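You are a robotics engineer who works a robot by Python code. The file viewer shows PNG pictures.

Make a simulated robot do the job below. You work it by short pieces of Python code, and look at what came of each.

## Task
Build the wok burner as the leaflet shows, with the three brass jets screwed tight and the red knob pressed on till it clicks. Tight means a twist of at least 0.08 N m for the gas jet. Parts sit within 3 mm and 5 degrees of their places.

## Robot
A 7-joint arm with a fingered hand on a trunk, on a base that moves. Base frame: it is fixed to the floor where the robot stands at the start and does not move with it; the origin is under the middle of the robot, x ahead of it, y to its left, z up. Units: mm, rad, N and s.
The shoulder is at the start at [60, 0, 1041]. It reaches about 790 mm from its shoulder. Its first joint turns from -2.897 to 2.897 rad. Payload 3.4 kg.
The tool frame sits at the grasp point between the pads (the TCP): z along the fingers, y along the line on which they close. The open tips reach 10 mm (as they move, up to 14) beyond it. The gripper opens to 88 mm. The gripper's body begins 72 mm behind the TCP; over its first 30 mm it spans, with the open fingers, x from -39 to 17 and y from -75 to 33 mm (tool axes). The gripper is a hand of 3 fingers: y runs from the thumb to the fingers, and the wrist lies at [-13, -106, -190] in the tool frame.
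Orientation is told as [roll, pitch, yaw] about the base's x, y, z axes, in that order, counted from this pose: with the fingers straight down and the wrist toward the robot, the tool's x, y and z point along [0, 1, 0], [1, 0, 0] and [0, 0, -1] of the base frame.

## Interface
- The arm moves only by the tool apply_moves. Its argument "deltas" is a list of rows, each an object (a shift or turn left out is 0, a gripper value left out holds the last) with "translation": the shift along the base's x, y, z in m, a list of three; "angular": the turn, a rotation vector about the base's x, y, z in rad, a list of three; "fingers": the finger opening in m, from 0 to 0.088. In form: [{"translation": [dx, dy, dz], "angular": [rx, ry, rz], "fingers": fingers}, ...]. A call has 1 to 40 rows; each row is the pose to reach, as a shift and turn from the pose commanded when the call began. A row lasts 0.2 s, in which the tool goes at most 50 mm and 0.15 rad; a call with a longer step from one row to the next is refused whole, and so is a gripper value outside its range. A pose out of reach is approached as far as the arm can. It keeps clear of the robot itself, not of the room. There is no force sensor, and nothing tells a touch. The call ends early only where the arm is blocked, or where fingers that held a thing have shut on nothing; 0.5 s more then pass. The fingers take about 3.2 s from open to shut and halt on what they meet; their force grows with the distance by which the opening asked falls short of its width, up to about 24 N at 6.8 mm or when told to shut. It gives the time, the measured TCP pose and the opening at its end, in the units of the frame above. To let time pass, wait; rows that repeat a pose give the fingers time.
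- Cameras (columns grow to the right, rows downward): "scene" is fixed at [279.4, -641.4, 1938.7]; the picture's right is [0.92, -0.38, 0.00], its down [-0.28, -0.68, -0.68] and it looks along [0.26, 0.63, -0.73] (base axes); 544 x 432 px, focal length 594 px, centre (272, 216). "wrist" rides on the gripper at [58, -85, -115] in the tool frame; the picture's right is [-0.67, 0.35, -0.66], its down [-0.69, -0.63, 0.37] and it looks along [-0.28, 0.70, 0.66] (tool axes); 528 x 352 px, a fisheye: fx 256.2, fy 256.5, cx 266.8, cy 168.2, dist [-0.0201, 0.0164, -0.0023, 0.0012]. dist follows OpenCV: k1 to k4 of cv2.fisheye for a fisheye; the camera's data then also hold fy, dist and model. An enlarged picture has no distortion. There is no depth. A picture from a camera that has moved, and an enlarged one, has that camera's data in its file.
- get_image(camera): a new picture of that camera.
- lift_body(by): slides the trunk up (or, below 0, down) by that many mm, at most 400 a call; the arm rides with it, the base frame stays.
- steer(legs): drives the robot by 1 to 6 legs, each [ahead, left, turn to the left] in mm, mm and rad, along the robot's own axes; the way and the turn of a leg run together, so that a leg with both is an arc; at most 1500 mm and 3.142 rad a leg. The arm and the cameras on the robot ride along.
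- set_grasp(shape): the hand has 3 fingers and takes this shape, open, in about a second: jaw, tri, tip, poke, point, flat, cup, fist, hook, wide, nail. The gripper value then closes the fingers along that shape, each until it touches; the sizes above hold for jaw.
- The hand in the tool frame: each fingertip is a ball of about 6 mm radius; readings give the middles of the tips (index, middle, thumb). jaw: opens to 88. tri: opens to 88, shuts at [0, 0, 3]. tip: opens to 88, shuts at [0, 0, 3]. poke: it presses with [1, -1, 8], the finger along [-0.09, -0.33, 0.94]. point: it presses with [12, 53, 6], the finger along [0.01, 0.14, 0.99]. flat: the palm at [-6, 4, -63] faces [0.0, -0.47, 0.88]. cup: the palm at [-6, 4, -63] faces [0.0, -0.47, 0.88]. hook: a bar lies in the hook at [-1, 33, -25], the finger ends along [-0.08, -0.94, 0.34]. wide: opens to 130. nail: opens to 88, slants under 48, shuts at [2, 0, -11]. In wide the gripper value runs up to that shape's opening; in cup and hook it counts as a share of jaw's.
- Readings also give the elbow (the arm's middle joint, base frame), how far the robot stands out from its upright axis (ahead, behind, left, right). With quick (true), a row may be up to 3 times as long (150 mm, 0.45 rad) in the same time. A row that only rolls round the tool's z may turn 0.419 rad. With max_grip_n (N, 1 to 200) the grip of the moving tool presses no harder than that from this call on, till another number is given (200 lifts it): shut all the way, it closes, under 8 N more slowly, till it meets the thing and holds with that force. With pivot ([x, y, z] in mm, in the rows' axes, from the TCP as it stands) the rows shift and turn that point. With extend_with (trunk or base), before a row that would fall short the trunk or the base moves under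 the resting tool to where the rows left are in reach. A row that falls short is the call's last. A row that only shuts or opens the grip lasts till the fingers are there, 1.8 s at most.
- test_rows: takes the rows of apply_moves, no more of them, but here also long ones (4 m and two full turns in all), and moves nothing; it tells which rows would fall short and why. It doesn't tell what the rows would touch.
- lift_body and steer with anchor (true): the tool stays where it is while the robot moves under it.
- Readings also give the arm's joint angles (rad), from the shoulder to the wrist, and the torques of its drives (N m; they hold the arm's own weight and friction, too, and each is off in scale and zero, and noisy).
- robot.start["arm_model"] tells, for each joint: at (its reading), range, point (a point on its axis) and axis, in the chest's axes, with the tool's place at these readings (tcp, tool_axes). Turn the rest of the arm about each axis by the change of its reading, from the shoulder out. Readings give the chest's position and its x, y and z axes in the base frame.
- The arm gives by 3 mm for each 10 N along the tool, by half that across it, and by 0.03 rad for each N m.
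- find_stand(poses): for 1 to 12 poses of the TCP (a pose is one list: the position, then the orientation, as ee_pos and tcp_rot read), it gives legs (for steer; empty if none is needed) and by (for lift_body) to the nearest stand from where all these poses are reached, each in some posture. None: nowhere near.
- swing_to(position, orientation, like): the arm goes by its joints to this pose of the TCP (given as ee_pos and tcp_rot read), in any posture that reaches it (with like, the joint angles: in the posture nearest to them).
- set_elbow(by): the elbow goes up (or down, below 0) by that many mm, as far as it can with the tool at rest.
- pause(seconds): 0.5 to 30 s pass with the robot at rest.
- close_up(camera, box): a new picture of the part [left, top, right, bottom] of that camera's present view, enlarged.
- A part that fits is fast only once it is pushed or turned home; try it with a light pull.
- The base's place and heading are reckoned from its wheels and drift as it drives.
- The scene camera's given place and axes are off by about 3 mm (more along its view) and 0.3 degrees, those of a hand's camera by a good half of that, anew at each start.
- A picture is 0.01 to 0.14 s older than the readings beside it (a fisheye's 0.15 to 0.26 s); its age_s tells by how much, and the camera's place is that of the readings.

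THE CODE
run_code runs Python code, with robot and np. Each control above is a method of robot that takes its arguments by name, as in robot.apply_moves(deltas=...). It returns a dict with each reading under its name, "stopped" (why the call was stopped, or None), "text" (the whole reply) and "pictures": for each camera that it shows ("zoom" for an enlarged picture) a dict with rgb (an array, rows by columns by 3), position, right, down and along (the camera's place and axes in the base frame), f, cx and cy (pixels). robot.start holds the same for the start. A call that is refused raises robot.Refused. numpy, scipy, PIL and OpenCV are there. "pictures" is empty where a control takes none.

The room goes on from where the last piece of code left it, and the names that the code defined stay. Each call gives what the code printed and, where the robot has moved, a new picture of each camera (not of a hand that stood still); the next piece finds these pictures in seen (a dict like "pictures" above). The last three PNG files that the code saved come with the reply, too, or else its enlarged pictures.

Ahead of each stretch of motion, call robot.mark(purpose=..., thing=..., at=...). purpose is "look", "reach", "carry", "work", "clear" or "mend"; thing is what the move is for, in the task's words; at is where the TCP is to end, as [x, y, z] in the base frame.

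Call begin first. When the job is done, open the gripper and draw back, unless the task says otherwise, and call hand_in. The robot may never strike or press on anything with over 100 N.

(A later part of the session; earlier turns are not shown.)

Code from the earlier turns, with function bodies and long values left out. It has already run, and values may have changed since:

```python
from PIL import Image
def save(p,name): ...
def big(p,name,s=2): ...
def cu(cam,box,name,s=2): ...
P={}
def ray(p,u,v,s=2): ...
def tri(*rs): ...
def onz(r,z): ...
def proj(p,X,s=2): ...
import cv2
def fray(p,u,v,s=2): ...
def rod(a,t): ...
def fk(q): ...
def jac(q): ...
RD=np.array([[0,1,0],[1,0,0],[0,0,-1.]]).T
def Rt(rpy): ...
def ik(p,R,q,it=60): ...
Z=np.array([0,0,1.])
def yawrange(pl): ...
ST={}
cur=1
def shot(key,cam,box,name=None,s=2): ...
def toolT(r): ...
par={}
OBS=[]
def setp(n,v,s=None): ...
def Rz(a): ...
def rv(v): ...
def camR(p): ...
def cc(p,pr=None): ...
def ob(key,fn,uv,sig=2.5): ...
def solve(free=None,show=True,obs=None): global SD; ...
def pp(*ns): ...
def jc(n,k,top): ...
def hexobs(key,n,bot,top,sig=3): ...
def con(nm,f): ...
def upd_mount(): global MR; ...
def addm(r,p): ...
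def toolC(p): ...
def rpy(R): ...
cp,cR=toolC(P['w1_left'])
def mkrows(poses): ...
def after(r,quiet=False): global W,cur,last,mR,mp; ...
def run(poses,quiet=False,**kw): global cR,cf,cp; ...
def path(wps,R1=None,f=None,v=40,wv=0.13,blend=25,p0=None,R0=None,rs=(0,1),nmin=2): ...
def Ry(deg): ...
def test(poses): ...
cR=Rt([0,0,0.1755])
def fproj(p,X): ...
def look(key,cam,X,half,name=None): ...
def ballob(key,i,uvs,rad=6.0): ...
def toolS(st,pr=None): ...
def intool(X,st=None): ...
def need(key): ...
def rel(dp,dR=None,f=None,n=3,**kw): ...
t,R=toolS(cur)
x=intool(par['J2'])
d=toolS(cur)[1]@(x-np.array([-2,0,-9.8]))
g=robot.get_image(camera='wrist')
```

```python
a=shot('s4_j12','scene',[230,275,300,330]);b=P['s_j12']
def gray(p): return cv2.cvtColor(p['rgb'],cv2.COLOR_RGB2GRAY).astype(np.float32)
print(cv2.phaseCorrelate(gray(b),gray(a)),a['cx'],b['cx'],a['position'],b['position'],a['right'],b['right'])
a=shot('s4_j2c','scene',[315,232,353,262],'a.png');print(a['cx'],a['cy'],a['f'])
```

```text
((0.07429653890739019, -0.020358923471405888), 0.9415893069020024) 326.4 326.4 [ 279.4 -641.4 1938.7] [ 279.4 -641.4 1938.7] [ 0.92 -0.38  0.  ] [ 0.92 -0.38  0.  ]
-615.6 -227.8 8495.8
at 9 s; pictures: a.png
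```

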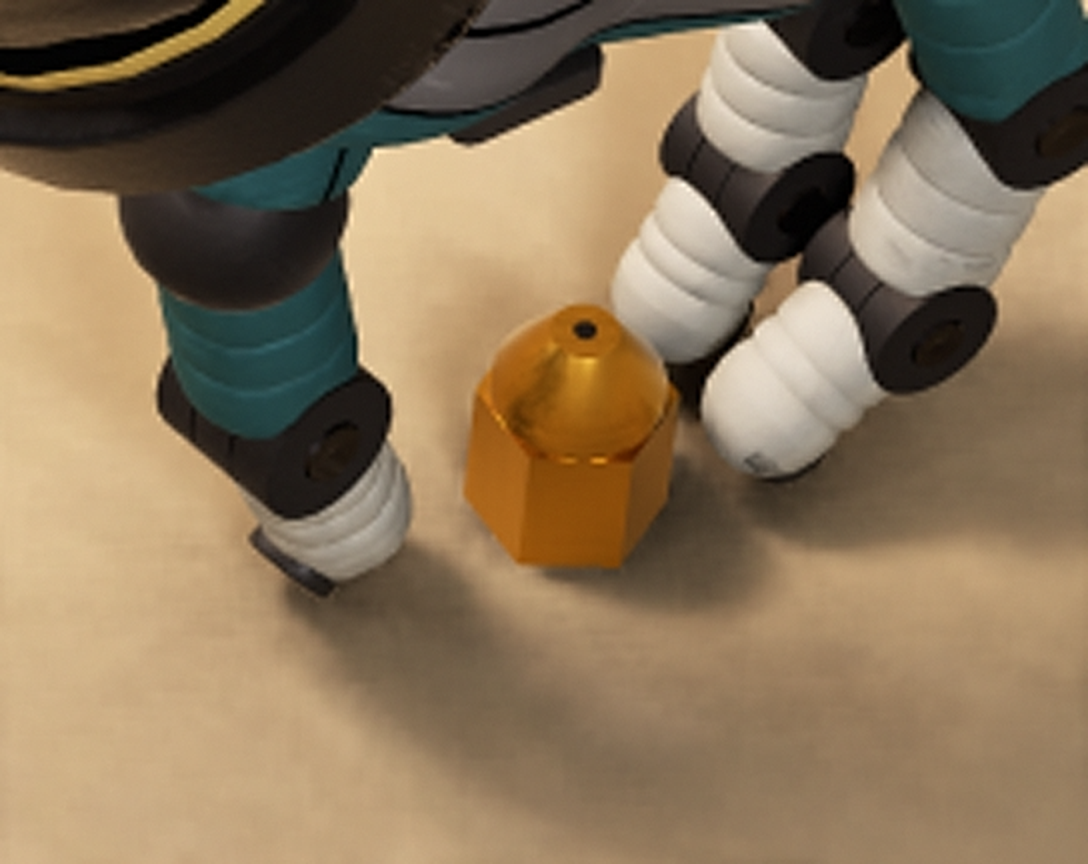

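```python
OBS[:]=[o for o in OBS if not (o[0] in('w4_j2','s4_j2') and o[1].startswith('J2'))]
setp('J2n',par['J2']+[2,0,0])
con('J2nz',lambda pr:(pr['J2n'][2]-pr['J2'][2])/0.05)
ob('w4_j2','J2n',(691,386));ob('s4_j2','J2n',(564,393))
hexobs('w4_j2','J2n',[(287,383),(281,552)],[(581,260),(458,312),(457,489),(580,605),(698,544)],4)
solve();pp('w_t','w_r','zt','J2','J2n','jet','n3','n4')
x=intool(par['J2n']);print(x,np.degrees(par['J2na'])+30)
from PIL import ImageDraw
def overlay(key,name,curves,s=2):
    p=P[key];c=cc(p)
    im=Image.fromarray(p['rgb']);im=im.resize((im.width*s,im.height*s),Image.LANCZOS);d=ImageDraw.Draw(im)
    for X in curves:
        uv=proj(c,np.array(X),s);d.line([tuple(a) for a in uv],fill=(0,255,0),width=1)
    im.save(name)
def ring(C,r,R=np.eye(3),n=48):
    a=np.linspace(0,2*np.pi,n+1);return np.array(C)+r*(np.outer(np.cos(a),R[:,0])+np.outer(np.sin(a),R[:,1]))
def balls(key,rad=5.7):
    p=P[key];t,R=toolS(p['st']);o=cc(p)['position'];out=[]
    for tip in ST[p['st']]['fingertips']:
        X=t+R@np.array(tip);d=(X-o)/np.linalg.norm(X-o);a=np.cross(d,Z);a/=np.linalg.norm(a)
        out.append(ring(X,rad,np.array([a,np.cross(d,a),d]).T))
    return out
overlay('w4_j2','a.png',balls('w4_j2'));overlay('s4_j2','b.png',balls('s4_j2'));overlay('s3_j2','c.png',balls('s3_j2'))
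```

```text
rms 0.67 bad [('w4_j2', 'ball0', 2.5)]
w_t [-0.586, -1.813, 1.748] +- [0.343, 0.319, 0.785]
w_r [0.0018, -0.0032, -0.0009] +- [0.002, 0.002, 0.002]
zt [818.767] +- [0.553]
J2 [777.811, 153.61, 840.776] +- [0.51, 0.487, 0.502]
J2n [779.765, 153.888, 840.775] +- [0.538, 0.529, 0.503]
jet [8.613, 13.938, 22.022] +- [0.056, 0.153, 0.184]
n3 [1.389, -0.273, 0.216, 0.0, -0.001, -0.0] +- [0.481, 0.49, 0.502, 0.001, 0.001, 0.001]
n4 [-0.634, -0.415, -0.326, -0.0, 0.001, -0.0] +- [0.493, 0.497, 0.493, 0.001, 0.001, 0.001]
[-2.97  3.68 -9.33] [4.4]
at 9 s; pictures: a.png, b.png, c.png
```

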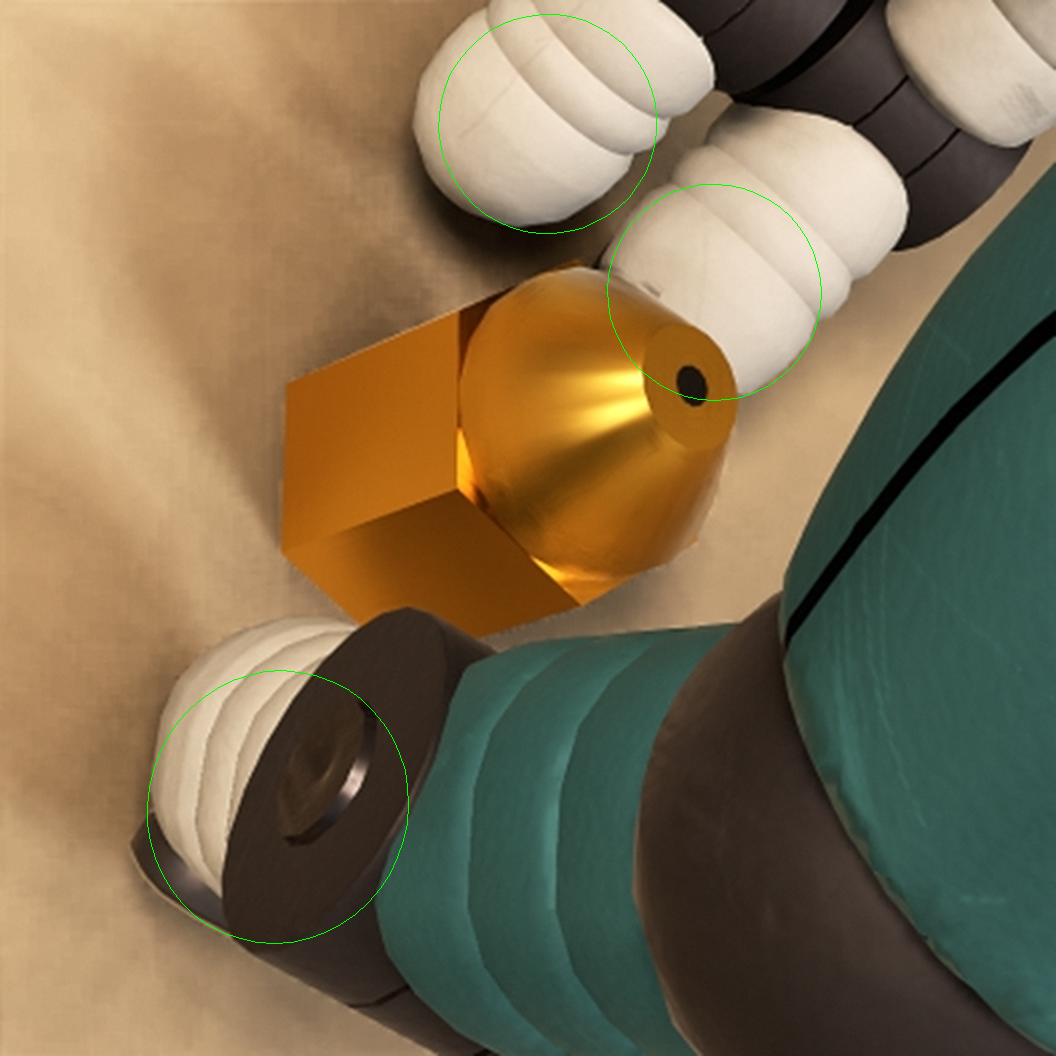

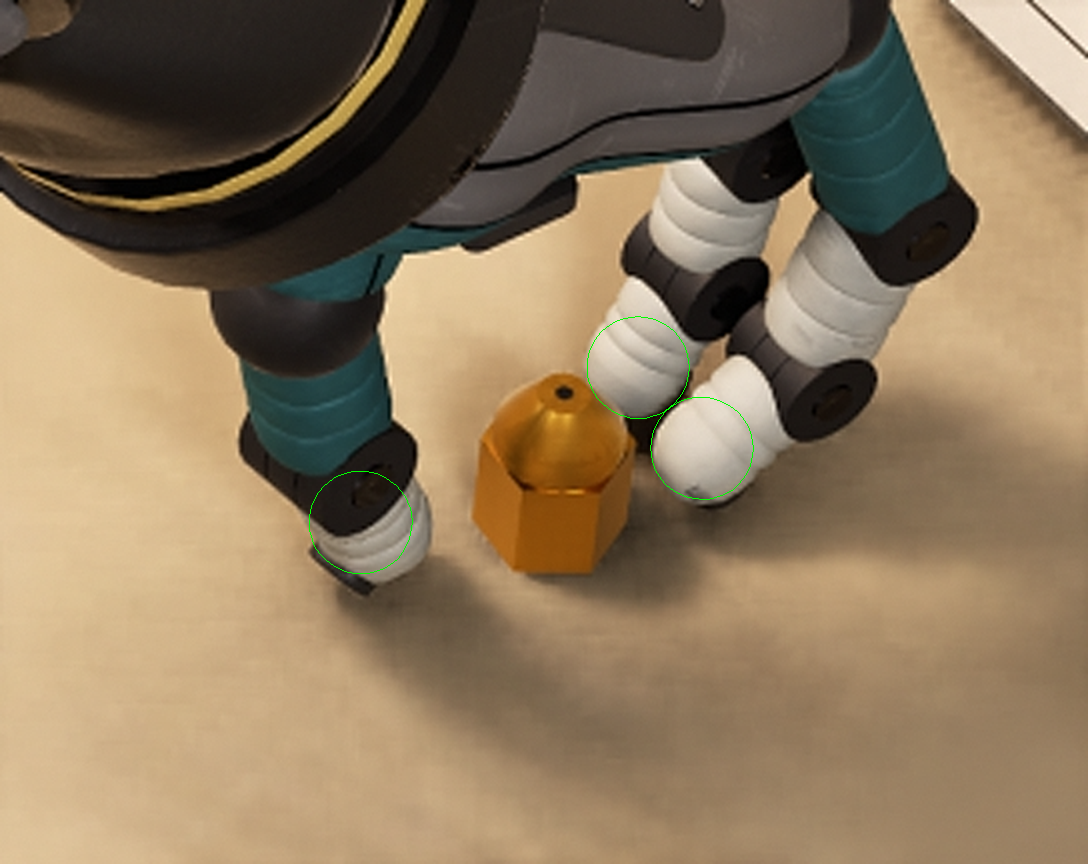

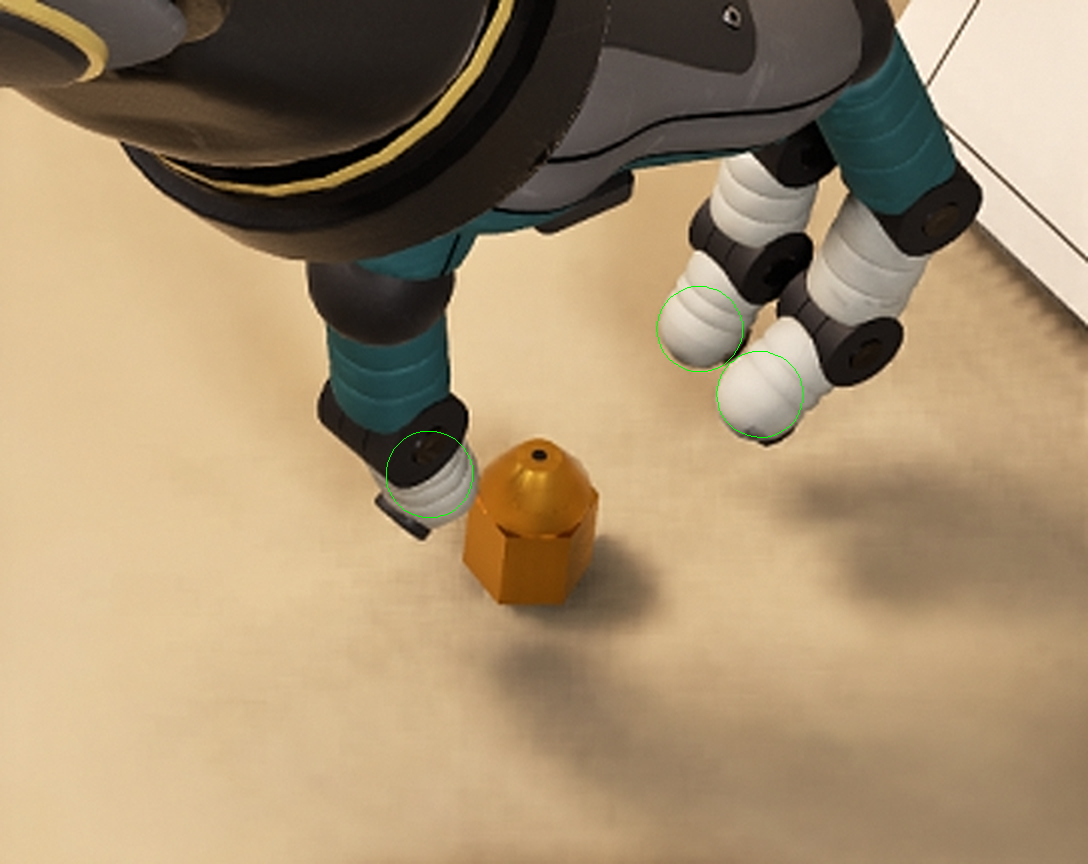

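```python
# fingertip readings are noisy: give each its own offset
OLD=[o for o in OBS if o[1].startswith('ball')]
OBS[:]=[o for o in OBS if not o[1].startswith('ball')]
def ballob(key,i,uvs):
    need(key);p=P[key];tip=np.array(ST[p['st']]['fingertips'][i]);nm='tip%d_%s'%(i,tip.tolist())
    if nm not in par: setp(nm,[0,0,0],0.6)
    def f(pr,c):
        t,R=toolS(p['st'],pr);X=t+R@(tip+pr[nm])
        return np.array([np.linalg.norm(np.cross(X-o,d))-pr['ball'][0] for o,d in [ray(c,*uv) for uv in uvs]])/0.3
    OBS.append((key,'ball%d'%i,f))
ballob('w3_j2',0,[(541,88),(553,122),(585,158),(635,175),(690,161),(549,48)])
ballob('w3_j2',1,[(707,285),(745,320),(792,332),(838,317),(868,293)])
ballob('s3_j2',0,[(659,325),(668,351),(700,368),(730,357),(665,305)])
ballob('s3_j2',1,[(716,400),(724,424),(722,380),(740,437),(790,428)])
ballob('w4_j2',0,[(413,120),(425,165),(470,210),(520,227),(575,213),(425,70)])
ballob('s4_j2',0,[(584,365),(598,397),(635,418),(670,404)])
ballob('s4_j2',1,[(652,452),(662,482),(660,425),(680,499)])
solve();x=intool(par['J2n']);print(x)
d=toolS(cur)[1]@(x-np.array([-2,1,-10]));print(d)
r=run([(cp+d,cR,None),(cp+d,cR,None),(cp+d,cR,0)],max_grip_n=15)
look('w5','wrist',mp,40,'a.png')
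look('s5','scene',mp,25,'b.png')
```

```text
rms 0.34 bad []
[-3.06  3.33 -9.82]
[ 2.43 -0.82 -0.18]
st 5 t 11.0 stopped None | tcp [778.78 155.56 831.  ] rpy [ 0.13 -0.09  5.92] | err [ 1.33 -0.68 -1.87] [-0.06 -0.08 -0.28] w 9.1
   tips [[4.8, 8.9, 3.2], [-9.1, 10.5, 3.9], [2.0, -10.3, 2.1]] q [0.71, 0.667, 0.305, 1.761, 0.518, 0.166, -0.939] tq [-0.36, -10.7, 1.28, -3.89, 0.04, -0.24, 0.05] trunk [-514.0, 76.0]
   EXTRA ["joints allow a turn about the tool's z of: [2.443, -1.571]"]
at 11 s; pictures: scene, wrist, a.png, b.png
```

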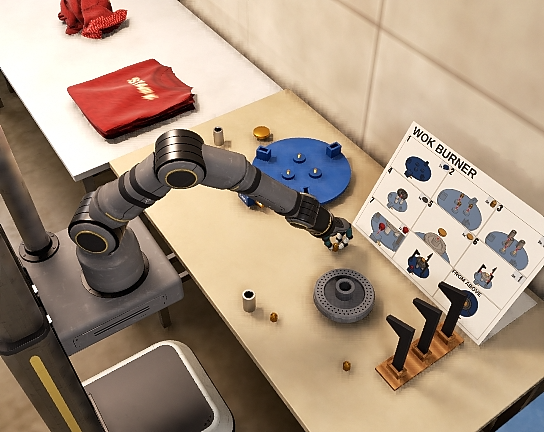

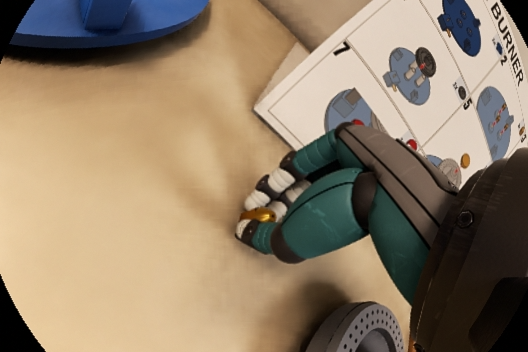

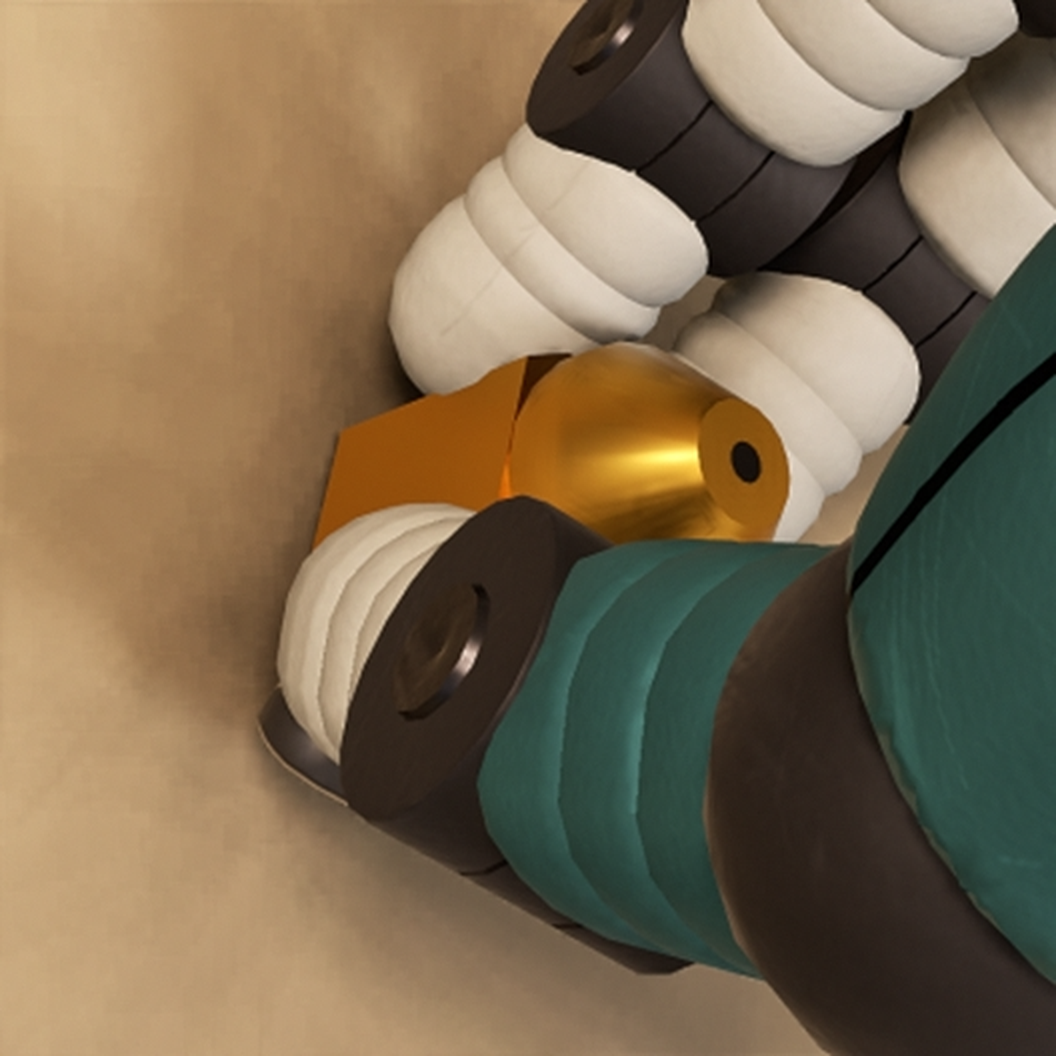

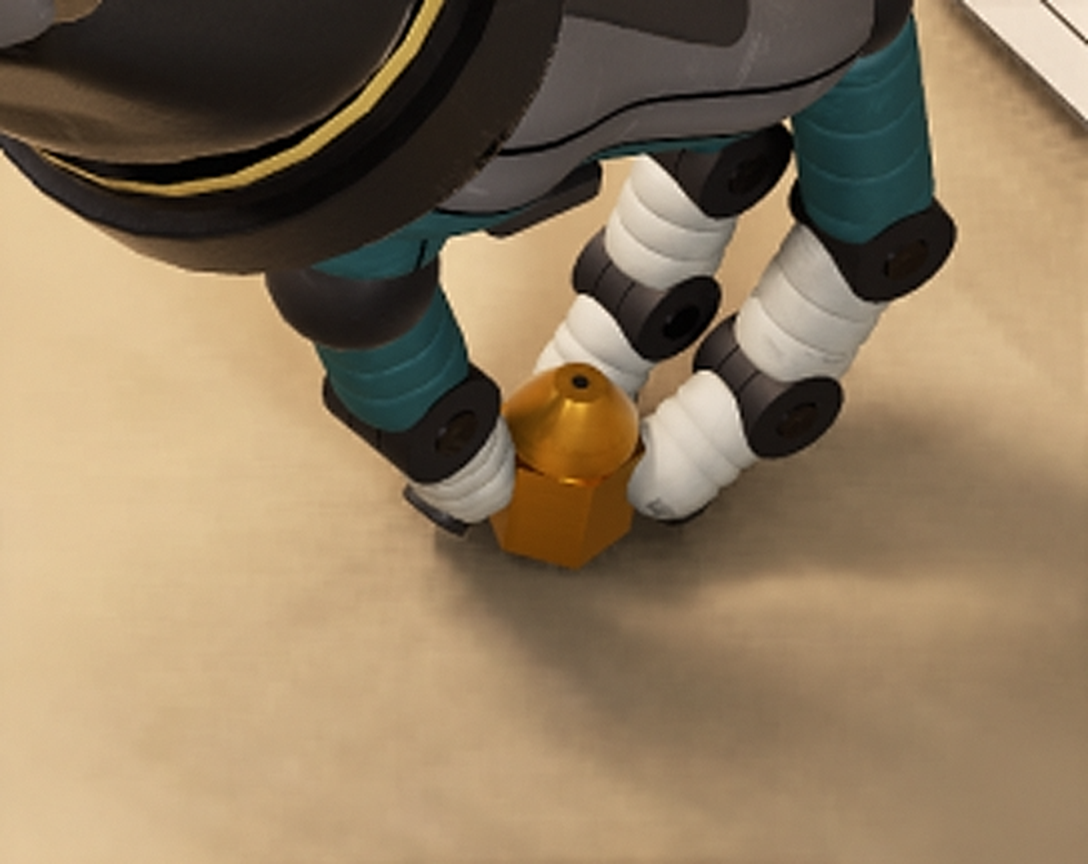

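```python
JR=15/np.sqrt(3)
def poseT(v): return v[:3],rv([v[3],v[4],0])@Rz(v[5])
def jpt(kind,k=0):
    if kind=='tip': return np.array([0,0,22.])
    return np.array([JR*np.cos(k*np.pi/3),JR*np.sin(k*np.pi/3),14. if kind=='t' else 0])
def partT(n,st,pr=None):
    pr=pr or par
    t,R=poseT(pr[n])
    if n.startswith('h_'):   # held: pose in the upright tool frame (x=tool y, y=tool x, z up)
        tt,RR=toolS(st,pr);RR=RR@RD.T
        return tt+RR@t,RR@R
    return t,R
def pob(key,n,X,uv,sig=3):
    st=P[key]['st'];X=np.array(X,float)
    def f(pr):
        t,R=partT(n,st,pr);return t+R@X
    f.nm=n;ob(key,f,uv,sig)
def jetobs(key,n,tip=None,top=(),bot=(),sig=3):
    need(key);c=cc(P[key]);t,R=partT(n,P[key]['st']);sh=0
    if tip is not None:
        pob(key,n,jpt('tip'),tip,2);sh=np.array(tip)-proj(c,t+R@jpt('tip'))
    for kind,L in (('t',top),('b',bot)):
        for uv in L:
            k=int(np.argmin([np.linalg.norm(proj(c,t+R@jpt(kind,k))+sh-uv) for k in range(6)]))
            pob(key,n,jpt(kind,k),uv,sig)
def jetwire(n,st):
    t,R=partT(n,st);f=lambda X:t+np.array(X)@R.T
    return [f([jpt(kd,k) for k in range(7)]) for kd in 'tb']+[f([jpt('t',k),jpt('b',k)]) for k in range(6)]+[f(ring([0,0,22],2.7))]
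setp('h_j1',[1,-2,-12,0,0,np.radians(-45)],[5,5,5,0.3,0.3,1])
jetobs('w5','h_j1',(746,462),[(527,357)],[(339,433)])
jetobs('s5','h_j1',(579,382),[(586,485),(644,449)],[(576,569),(503,549),(631,527)])
ballob('w5',0,[(388,320),(400,360),(422,392),(398,275)])
ballob('s5',1,[(632,505),(665,521),(700,510)])
solve();pp('h_j1','n5');print(np.degrees(par['h_j1'][3:]),partT('h_j1',5)[0])
overlay('w5','a.png',jetwire('h_j1',5));overlay('s5','b.png',jetwire('h_j1',5))
```

```text
rms 0.38 bad []
h_j1 [0.41, -2.48, -11.033, 0.026, 0.044, -0.8] +- [0.461, 0.345, 0.567, 0.009, 0.009, 0.018]
n5 [0.0872, -0.0898, -0.0248, -0.0001, -0.0002, -0.0001] +- [0.502, 0.583, 0.614, 0.001, 0.001, 0.001]
[  1.47   2.49 -45.86] [779.56 153.05 819.96]
at 11 s; pictures: a.png, b.png
```

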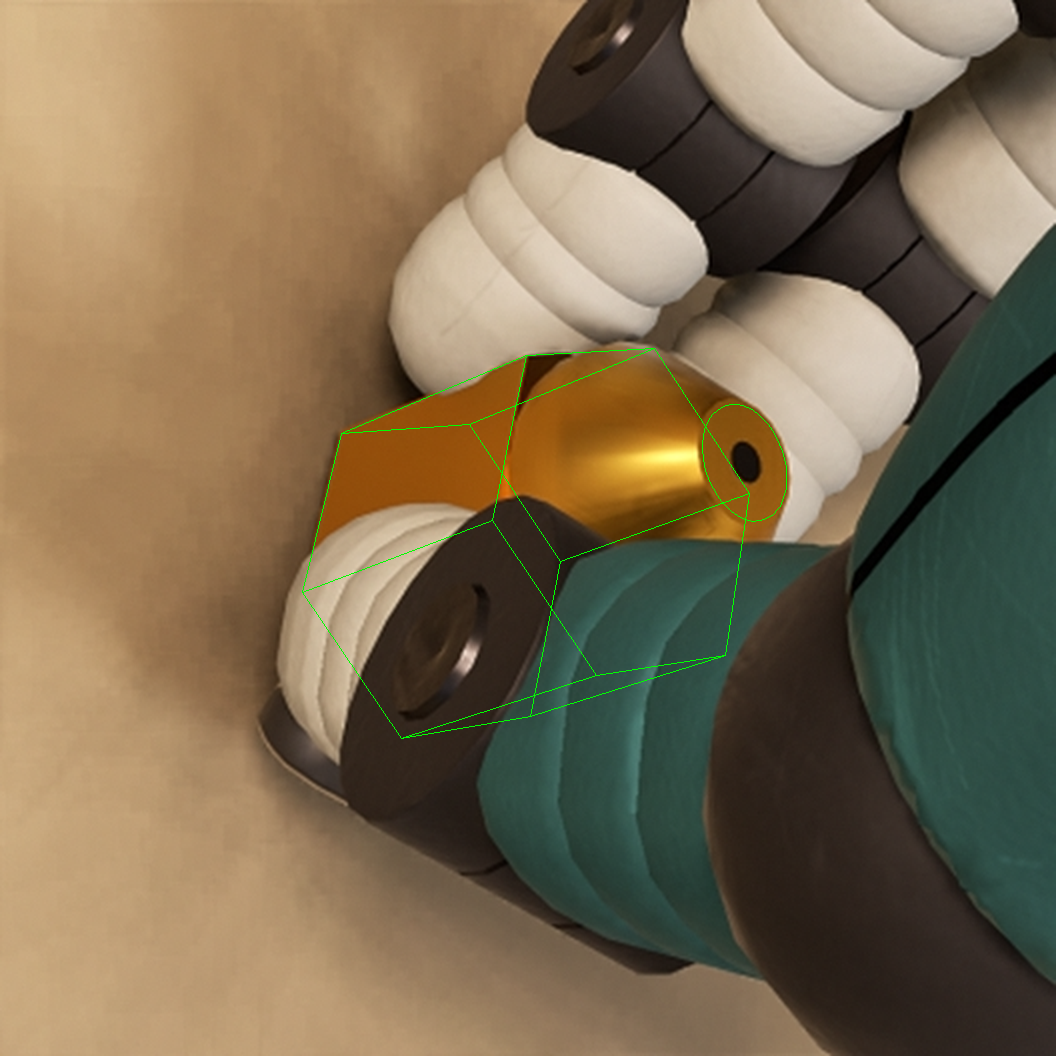

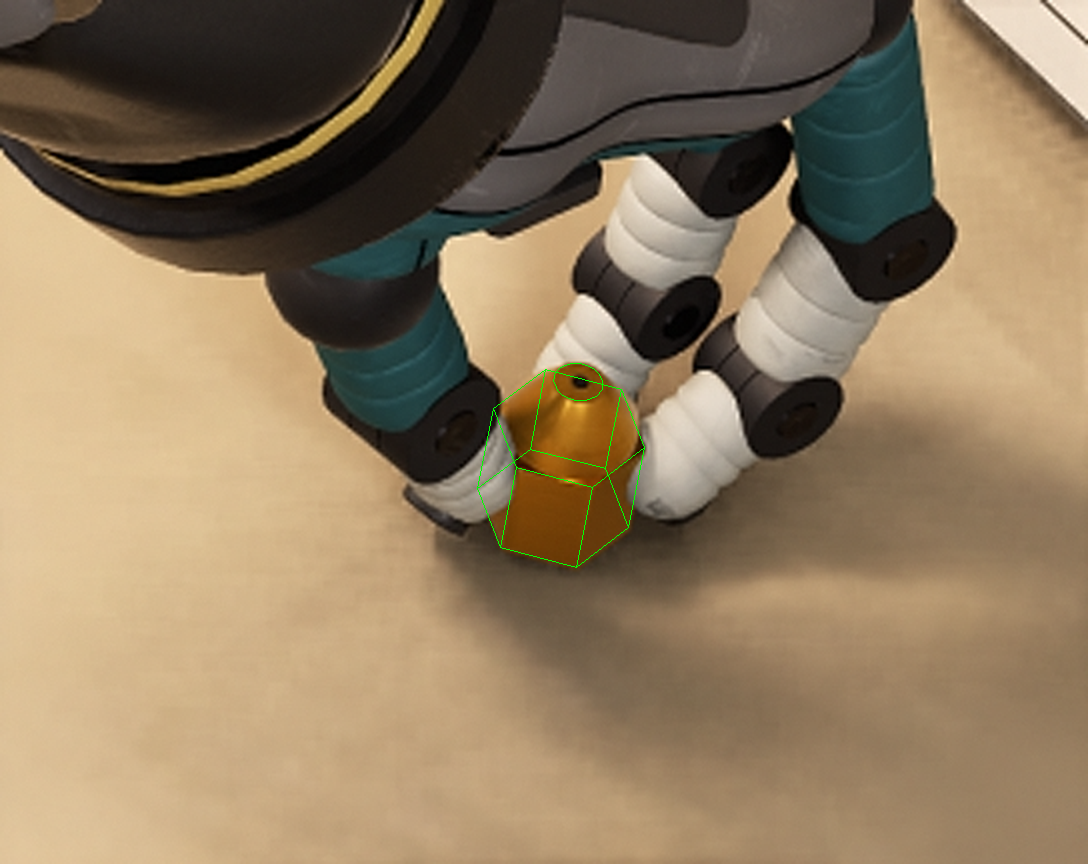

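```python
def toolfor(n,X,yaw):
    """tool pose that puts held part n upright with its origin at X; yaw of the tool in degrees"""
    v=par[n];Ru=Rz(np.radians(yaw))@rv([v[3],v[4],0]).T
    return np.array(X,float)-Ru@v[:3],Ru@RD
def turn(C,deg,dz=0,step=8,p0=None,R0=None,f=None):
    p0=cp if p0 is None else p0;R0=cR if R0 is None else R0
    n=int(np.ceil(abs(deg)/step));out=[]
    for i in range(1,n+1):
        Q=Rz(np.radians(deg)*i/n);out.append((C+Q@(p0-C)+[0,0,dz*i/n],Q@R0,f))
    return out
g,R1=toolfor('h_j1',par['B']+[0,0,15],98)
ps=path([cp+[0,0,85],g+[0,0,35],g],R1,blend=45,rs=(0.08,0.92))
print(len(ps));test(ps)
g2=g-[0,0,18]
test(ps[::2]+[(g2,R1,None)]+turn(par['B'],-180,p0=g2,R0=R1,step=10))
```

```text
17
every row is in reach
fingertips at the last pose, as now bent (base frame): [[766.0, 421.0, 884.0], [779.0, 425.0, 883.0], [772.0, 403.0, 884.0]]
every row is in reach
fingertips at the last pose, as now bent (base frame): [[783.0, 407.0, 866.0], [770.0, 403.0, 865.0], [777.0, 425.0, 866.0]]
at 11 s; pictures: scene, wrist
```

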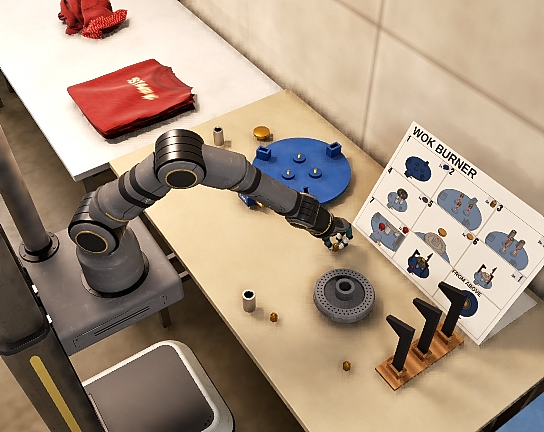

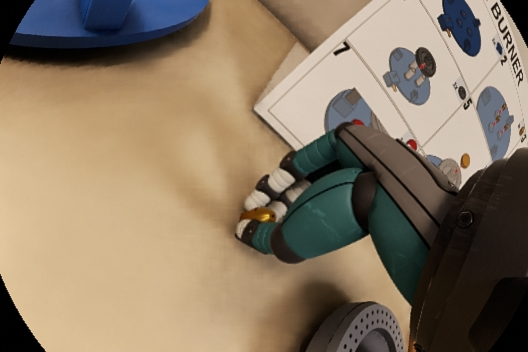

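```python
g,R1=toolfor('h_j1',par['B']+[0,0,14],98)
robot.mark(purpose='carry',thing='brass jet',at=[float(x) for x in g-[0,0,16]])
r=run(path([cp+[0,0,85],g+[0,0,35],g],R1,blend=45,rs=(0.08,0.92)))
look('w6','wrist',par['B']+[0,0,12],48,'a.png')
look('s6','scene',par['B']+[0,0,12],30,'b.png')
print(fproj(W,[par[n] for n in ('A','C','SP','CAP','T2','T1','K')]))
```

```text
st 6 t 15.3 stopped None | tcp [769.94 412.22 883.82] rpy [-1.51 -2.84 97.87] | err [-0.56 -1.77 -0.34] [ 0.35  0.01 -0.17] w 9.2
   tips [[5.4, 8.1, 2.2], [-10.5, 10.1, 2.8], [0.2, -9.5, 1.9]] q [0.401, 1.002, 0.6, 1.093, 0.222, 1.133, -1.686] tq [-0.05, -13.15, 2.97, -3.77, 0.39, 0.04, 0.04] trunk [-514.0, 76.0]
   EXTRA ["joints allow a turn about the tool's z of: [3.491, -0.349]"]
[[304.31 235.21]
 [283.79 313.71]
 [106.9   85.39]
 [305.95 130.28]
 [272.19  41.3 ]
 [212.73 -27.81]
 [122.98 -53.11]]
at 15 s; pictures: scene, wrist, a.png, b.png
```

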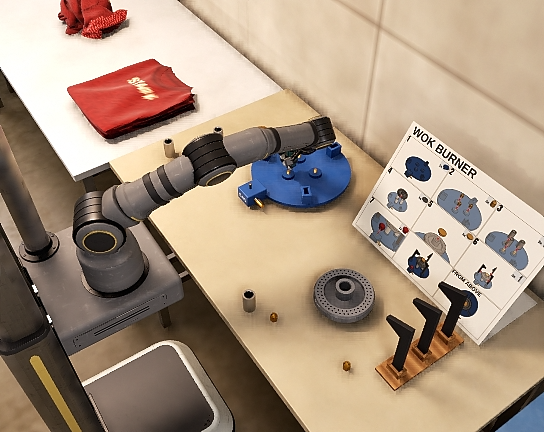

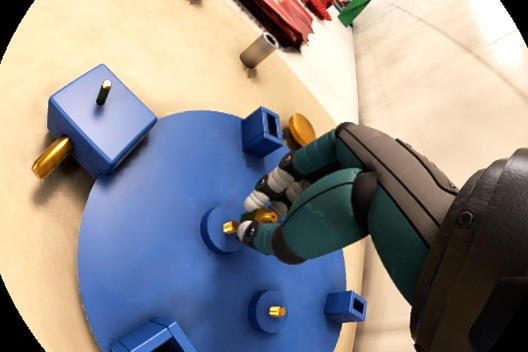

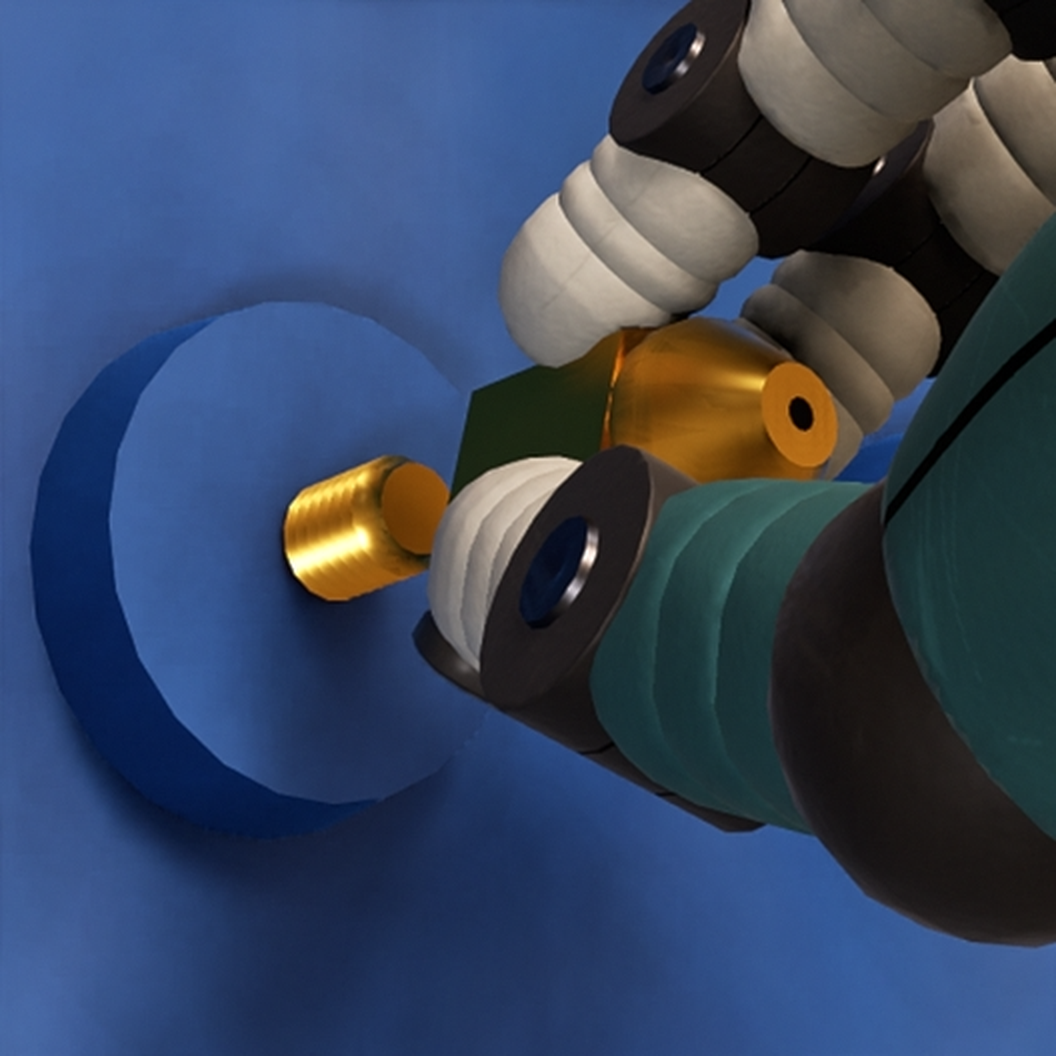

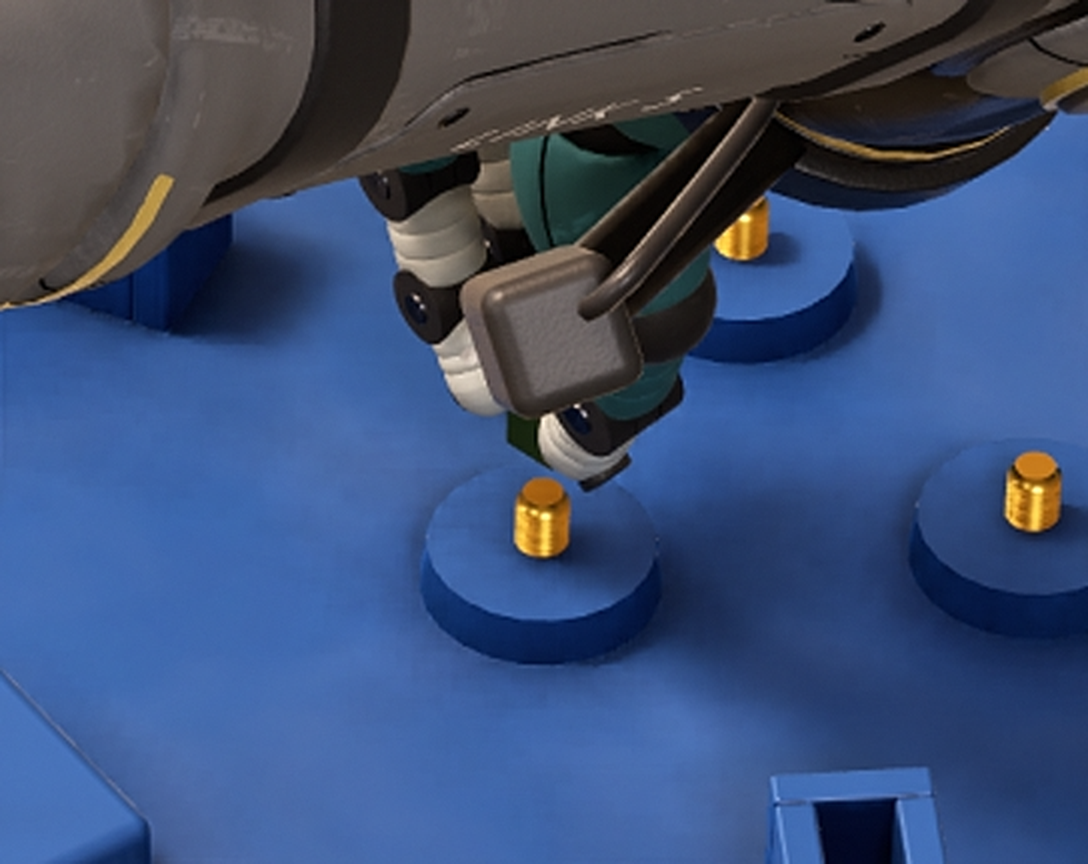

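```python
look('w6_c','wrist',par['C'],36,'a.png')
look('w6_sp','wrist',par['SP'],36,'b.png')
look('w6_t2','wrist',par['T2'],36,'c.png')
```

```text
at 15 s; pictures: a.png, b.png, c.png
```

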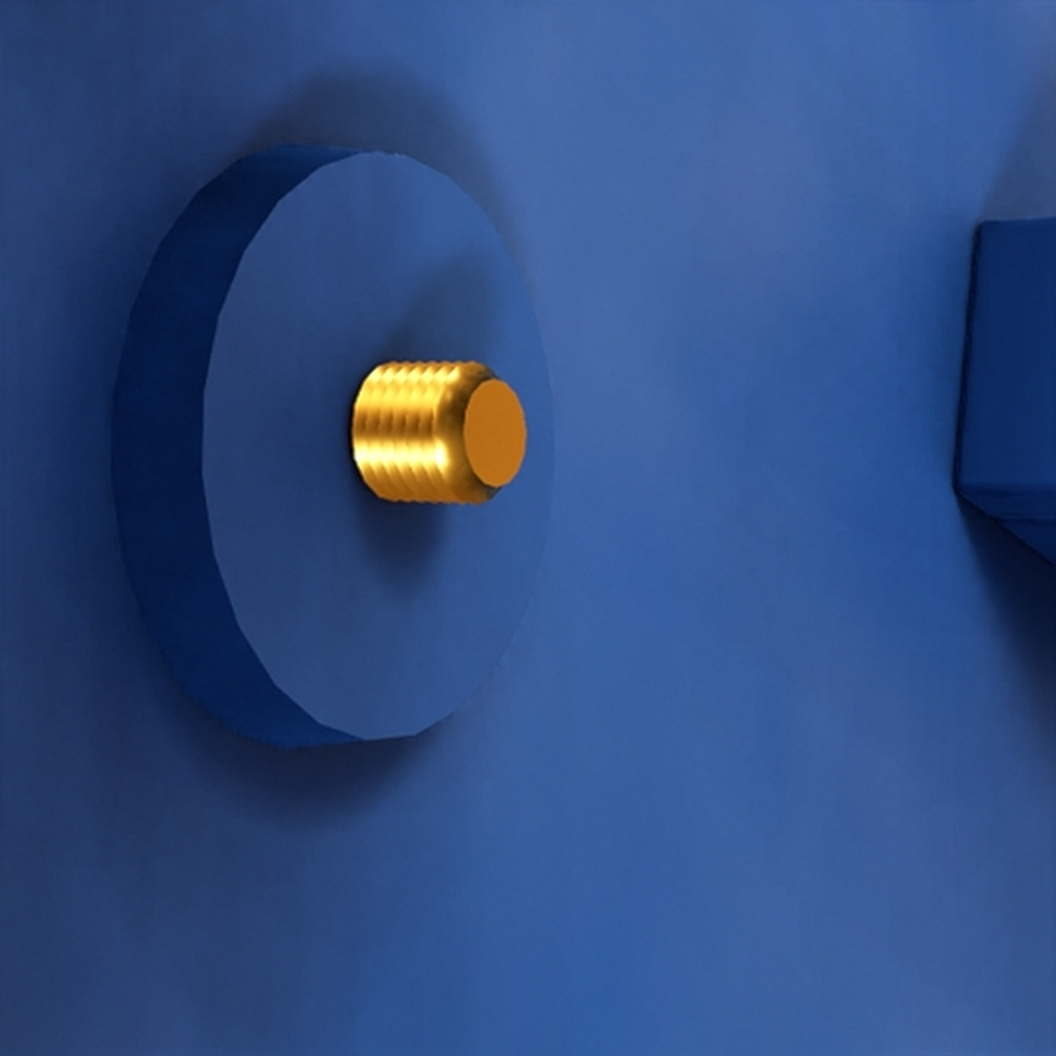

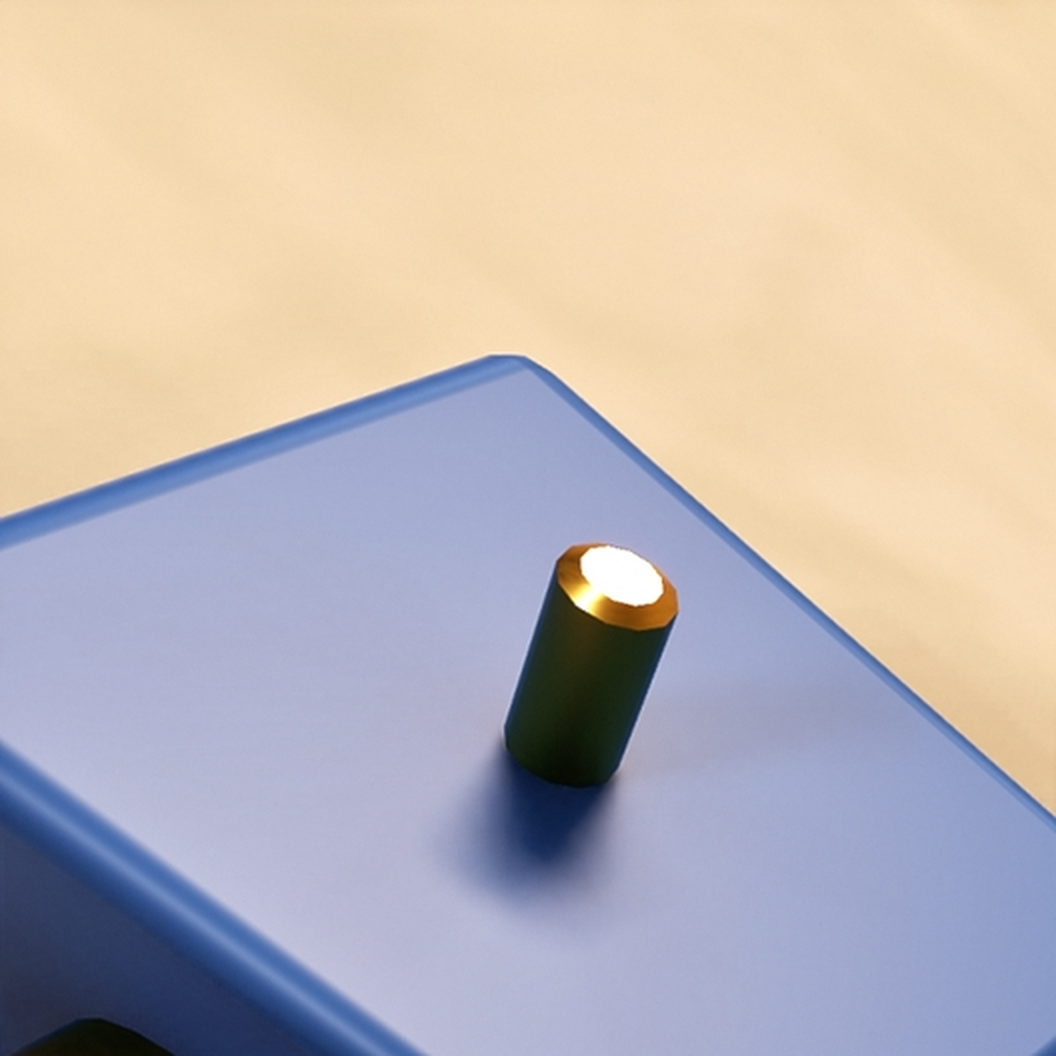

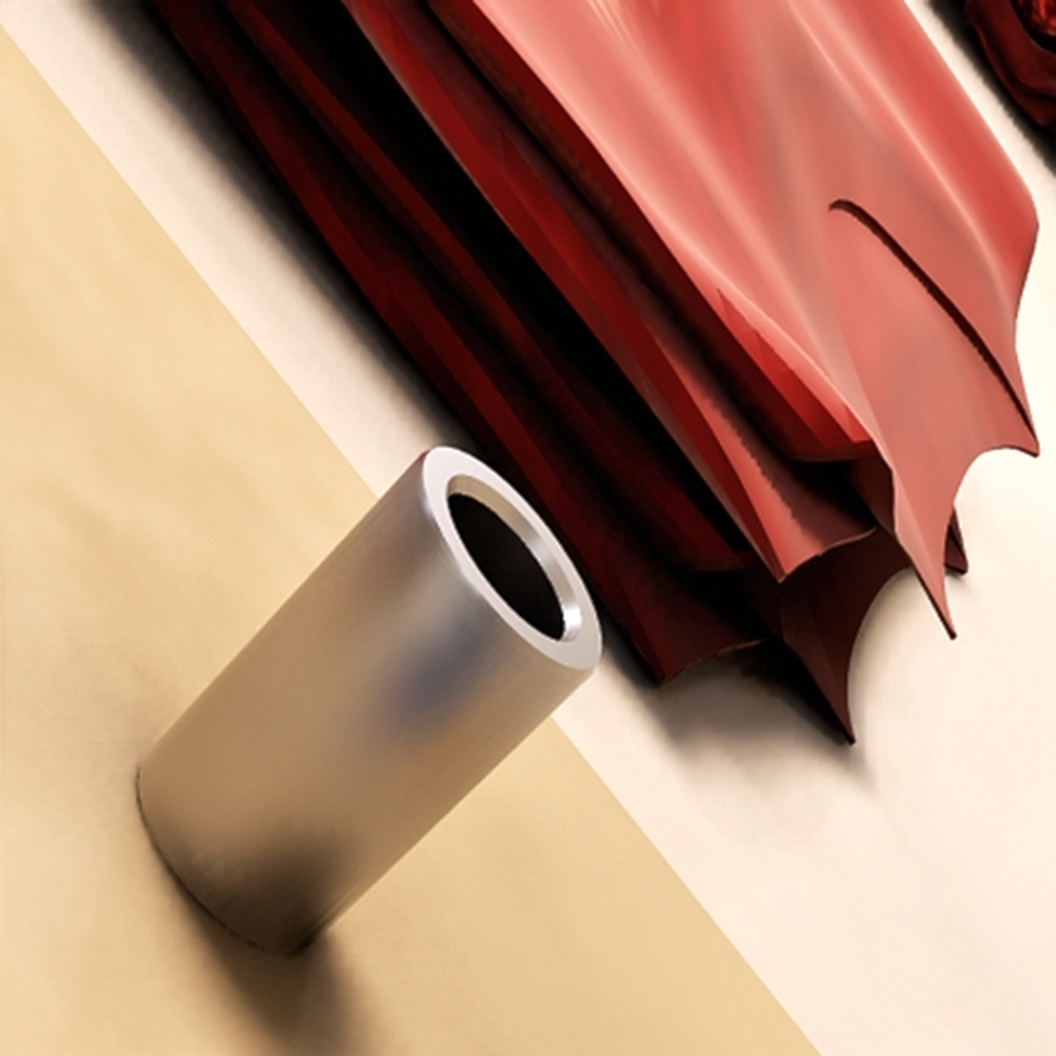

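```python
ob('w6','B',(417,508));ob('w6_c','C',(495,433));ob('w6_sp','SP',(622,576));ob('w6_t2','T2',(515,557))
ob('s6','B',(544,492));ob('s6','C',(1035,465))
setp('h_j1b',par['h_j1'],[5,5,5,0.3,0.3,1])
con('slip',lambda pr:(pr['h_j1b']-pr['h_j1'])/np.array([.25,.25,.25,.015,.015,.03]))
jetobs('w6','h_j1b',(800,413),[(617,332)],[(471,392)])
jetobs('s6','h_j1b',None,[],[(508,443)])
solve();pp('w_t','w_r','h_j1','h_j1b','n6','B','zt');print(np.degrees(par['h_j1b'][3:]))
t,R=partT('h_j1b',6);print(t-par['B'],np.degrees(R[:2,2]))
```

```text
rms 0.41 bad []
w_t [-0.438, -1.613, 1.114] +- [0.394, 0.344, 0.614]
w_r [0.001, -0.0029, -0.0011] +- [0.001, 0.002, 0.002]
h_j1 [0.151, -2.619, -10.931, 0.022, 0.045, -0.792] +- [0.423, 0.316, 0.553, 0.008, 0.008, 0.017]
h_j1b [-0.009, -3.032, -10.861, 0.025, 0.041, -0.763] +- [0.453, 0.334, 0.586, 0.01, 0.011, 0.024]
n6 [0.693, -0.365, 0.09, -0.0, -0.001, -0.0] +- [0.512, 0.535, 0.464, 0.001, 0.001, 0.001]
B [772.466, 415.592, 859.18] +- [0.522, 0.578, 0.714]
zt [819.06] +- [0.58]
[  1.45   2.35 -43.71]
[ 1.49 -2.82 13.97] [-0.02 -0.47]
at 15 s; pictures: none, as the robot has not moved
```

```python
def track(new,old,Xo,Xn=None,uv=None,hw=45,sr=45,nrm=Z,Q=np.eye(3)):
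    """find in picture new the pixel that matches uv (big px) of picture old; local plane warp"""
    Xn=Xo if Xn is None else Xn
    co,cn=cc(P[old]),cc(P[new])
    a=np.cross(nrm,[1,0.3,0.1]);a/=np.linalg.norm(a);b=np.cross(nrm,a)
    D=np.array([a,b,-a,-b])*5
    uo=proj(co,Xo+D,1);un=proj(cn,Xn+D@Q.T,1)
    if uv is not None: uo=uo+np.array(uv)/2-proj(co,Xo,1)
    c0=proj(cn,Xn,1)
    Hm=cv2.getPerspectiveTransform(np.float32(uo-0.5),np.float32(un-c0+hw))
    T=cv2.warpPerspective(P[old]['rgb'],Hm,(2*hw+1,2*hw+1))
    S=cv2.getRectSubPix(P[new]['rgb'],(2*(hw+sr)+1,)*2,(float(c0[0]-0.5),float(c0[1]-0.5)))
    M=cv2.matchTemplate(S,T,cv2.TM_CCOEFF_NORMED);y,x=np.unravel_index(M.argmax(),M.shape);sc=M.max()
    def sub(m,i): return 0 if i in (0,len(m)-1) else 0.5*(m[i-1]-m[i+1])/(m[i-1]-2*m[i]+m[i+1])
    return 2*(c0+[x+sub(M[y],x)-sr,y+sub(M[:,x],y)-sr]),float(sc)
REF={'C':('w6_c',(495,433)),'SP':('w6_sp',(622,576)),'T2':('w6_t2',(515,557))}
def reloc(names,half=36):
    n0=len(OBS);out=[]
    for n in names:
        k='w%d_%s'%(cur,n);look(k,'wrist',par[n],half)
        uv,sc=track(k,REF[n][0],par[n],uv=REF[n][1]);out.append((n,uv.round(1).tolist(),round(sc,2)))
        if sc>0.8: ob(k,n,uv)
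    print(out);solve(['n%d'%cur],obs=OBS[n0:])
def offs(n,X):
    t,R=partT(n,cur);print(n,'offset',t-X,'lean',np.degrees(R[:2,2]));return t-X
e=offs('h_j1b',par['B'])
d=np.array([0,0,3])-e
r=run(path([cp+d*[1,1,0.5],cp+d],nmin=4,blend=3))
reloc(['C','SP','T2']);e=offs('h_j1b',par['B'])
look('w7','wrist',par['B']+[0,0,8],48);overlay('w7','a.png',jetwire('h_j1b',cur)+[ring(par['B'],3),ring(par['B']-[0,0,9],17)])
```

```text
h_j1b offset [ 1.49 -2.82 13.97] lean [-0.02 -0.47]
st 7 t 16.5 stopped None | tcp [770.09 414.23 875.36] rpy [-1.44 -2.91 97.86] | err [ 1.09 -2.58  2.16] [ 0.41  0.09 -0.17] w 9.2
   tips [[5.4, 8.1, 2.2], [-10.5, 10.1, 2.8], [0.2, -9.5, 1.9]] q [0.396, 1.018, 0.597, 1.101, 0.22, 1.11, -1.695] tq [-0.45, -12.21, 2.96, -3.78, 0.37, -0.03, 0.0] trunk [-514.0, 76.0]
   EXTRA ["joints allow a turn about the tool's z of: [3.491, -0.524]"]
[('C', [503.2, 464.9], 0.99), ('SP', [622.9, 596.9], 0.98), ('T2', [523.0, 574.0], 0.99)]
rms 0.5 bad []
h_j1b offset [ 0.69 -0.21  4.85] lean [ 0.05 -0.46]
at 17 s; pictures: scene, wrist, a.png
```

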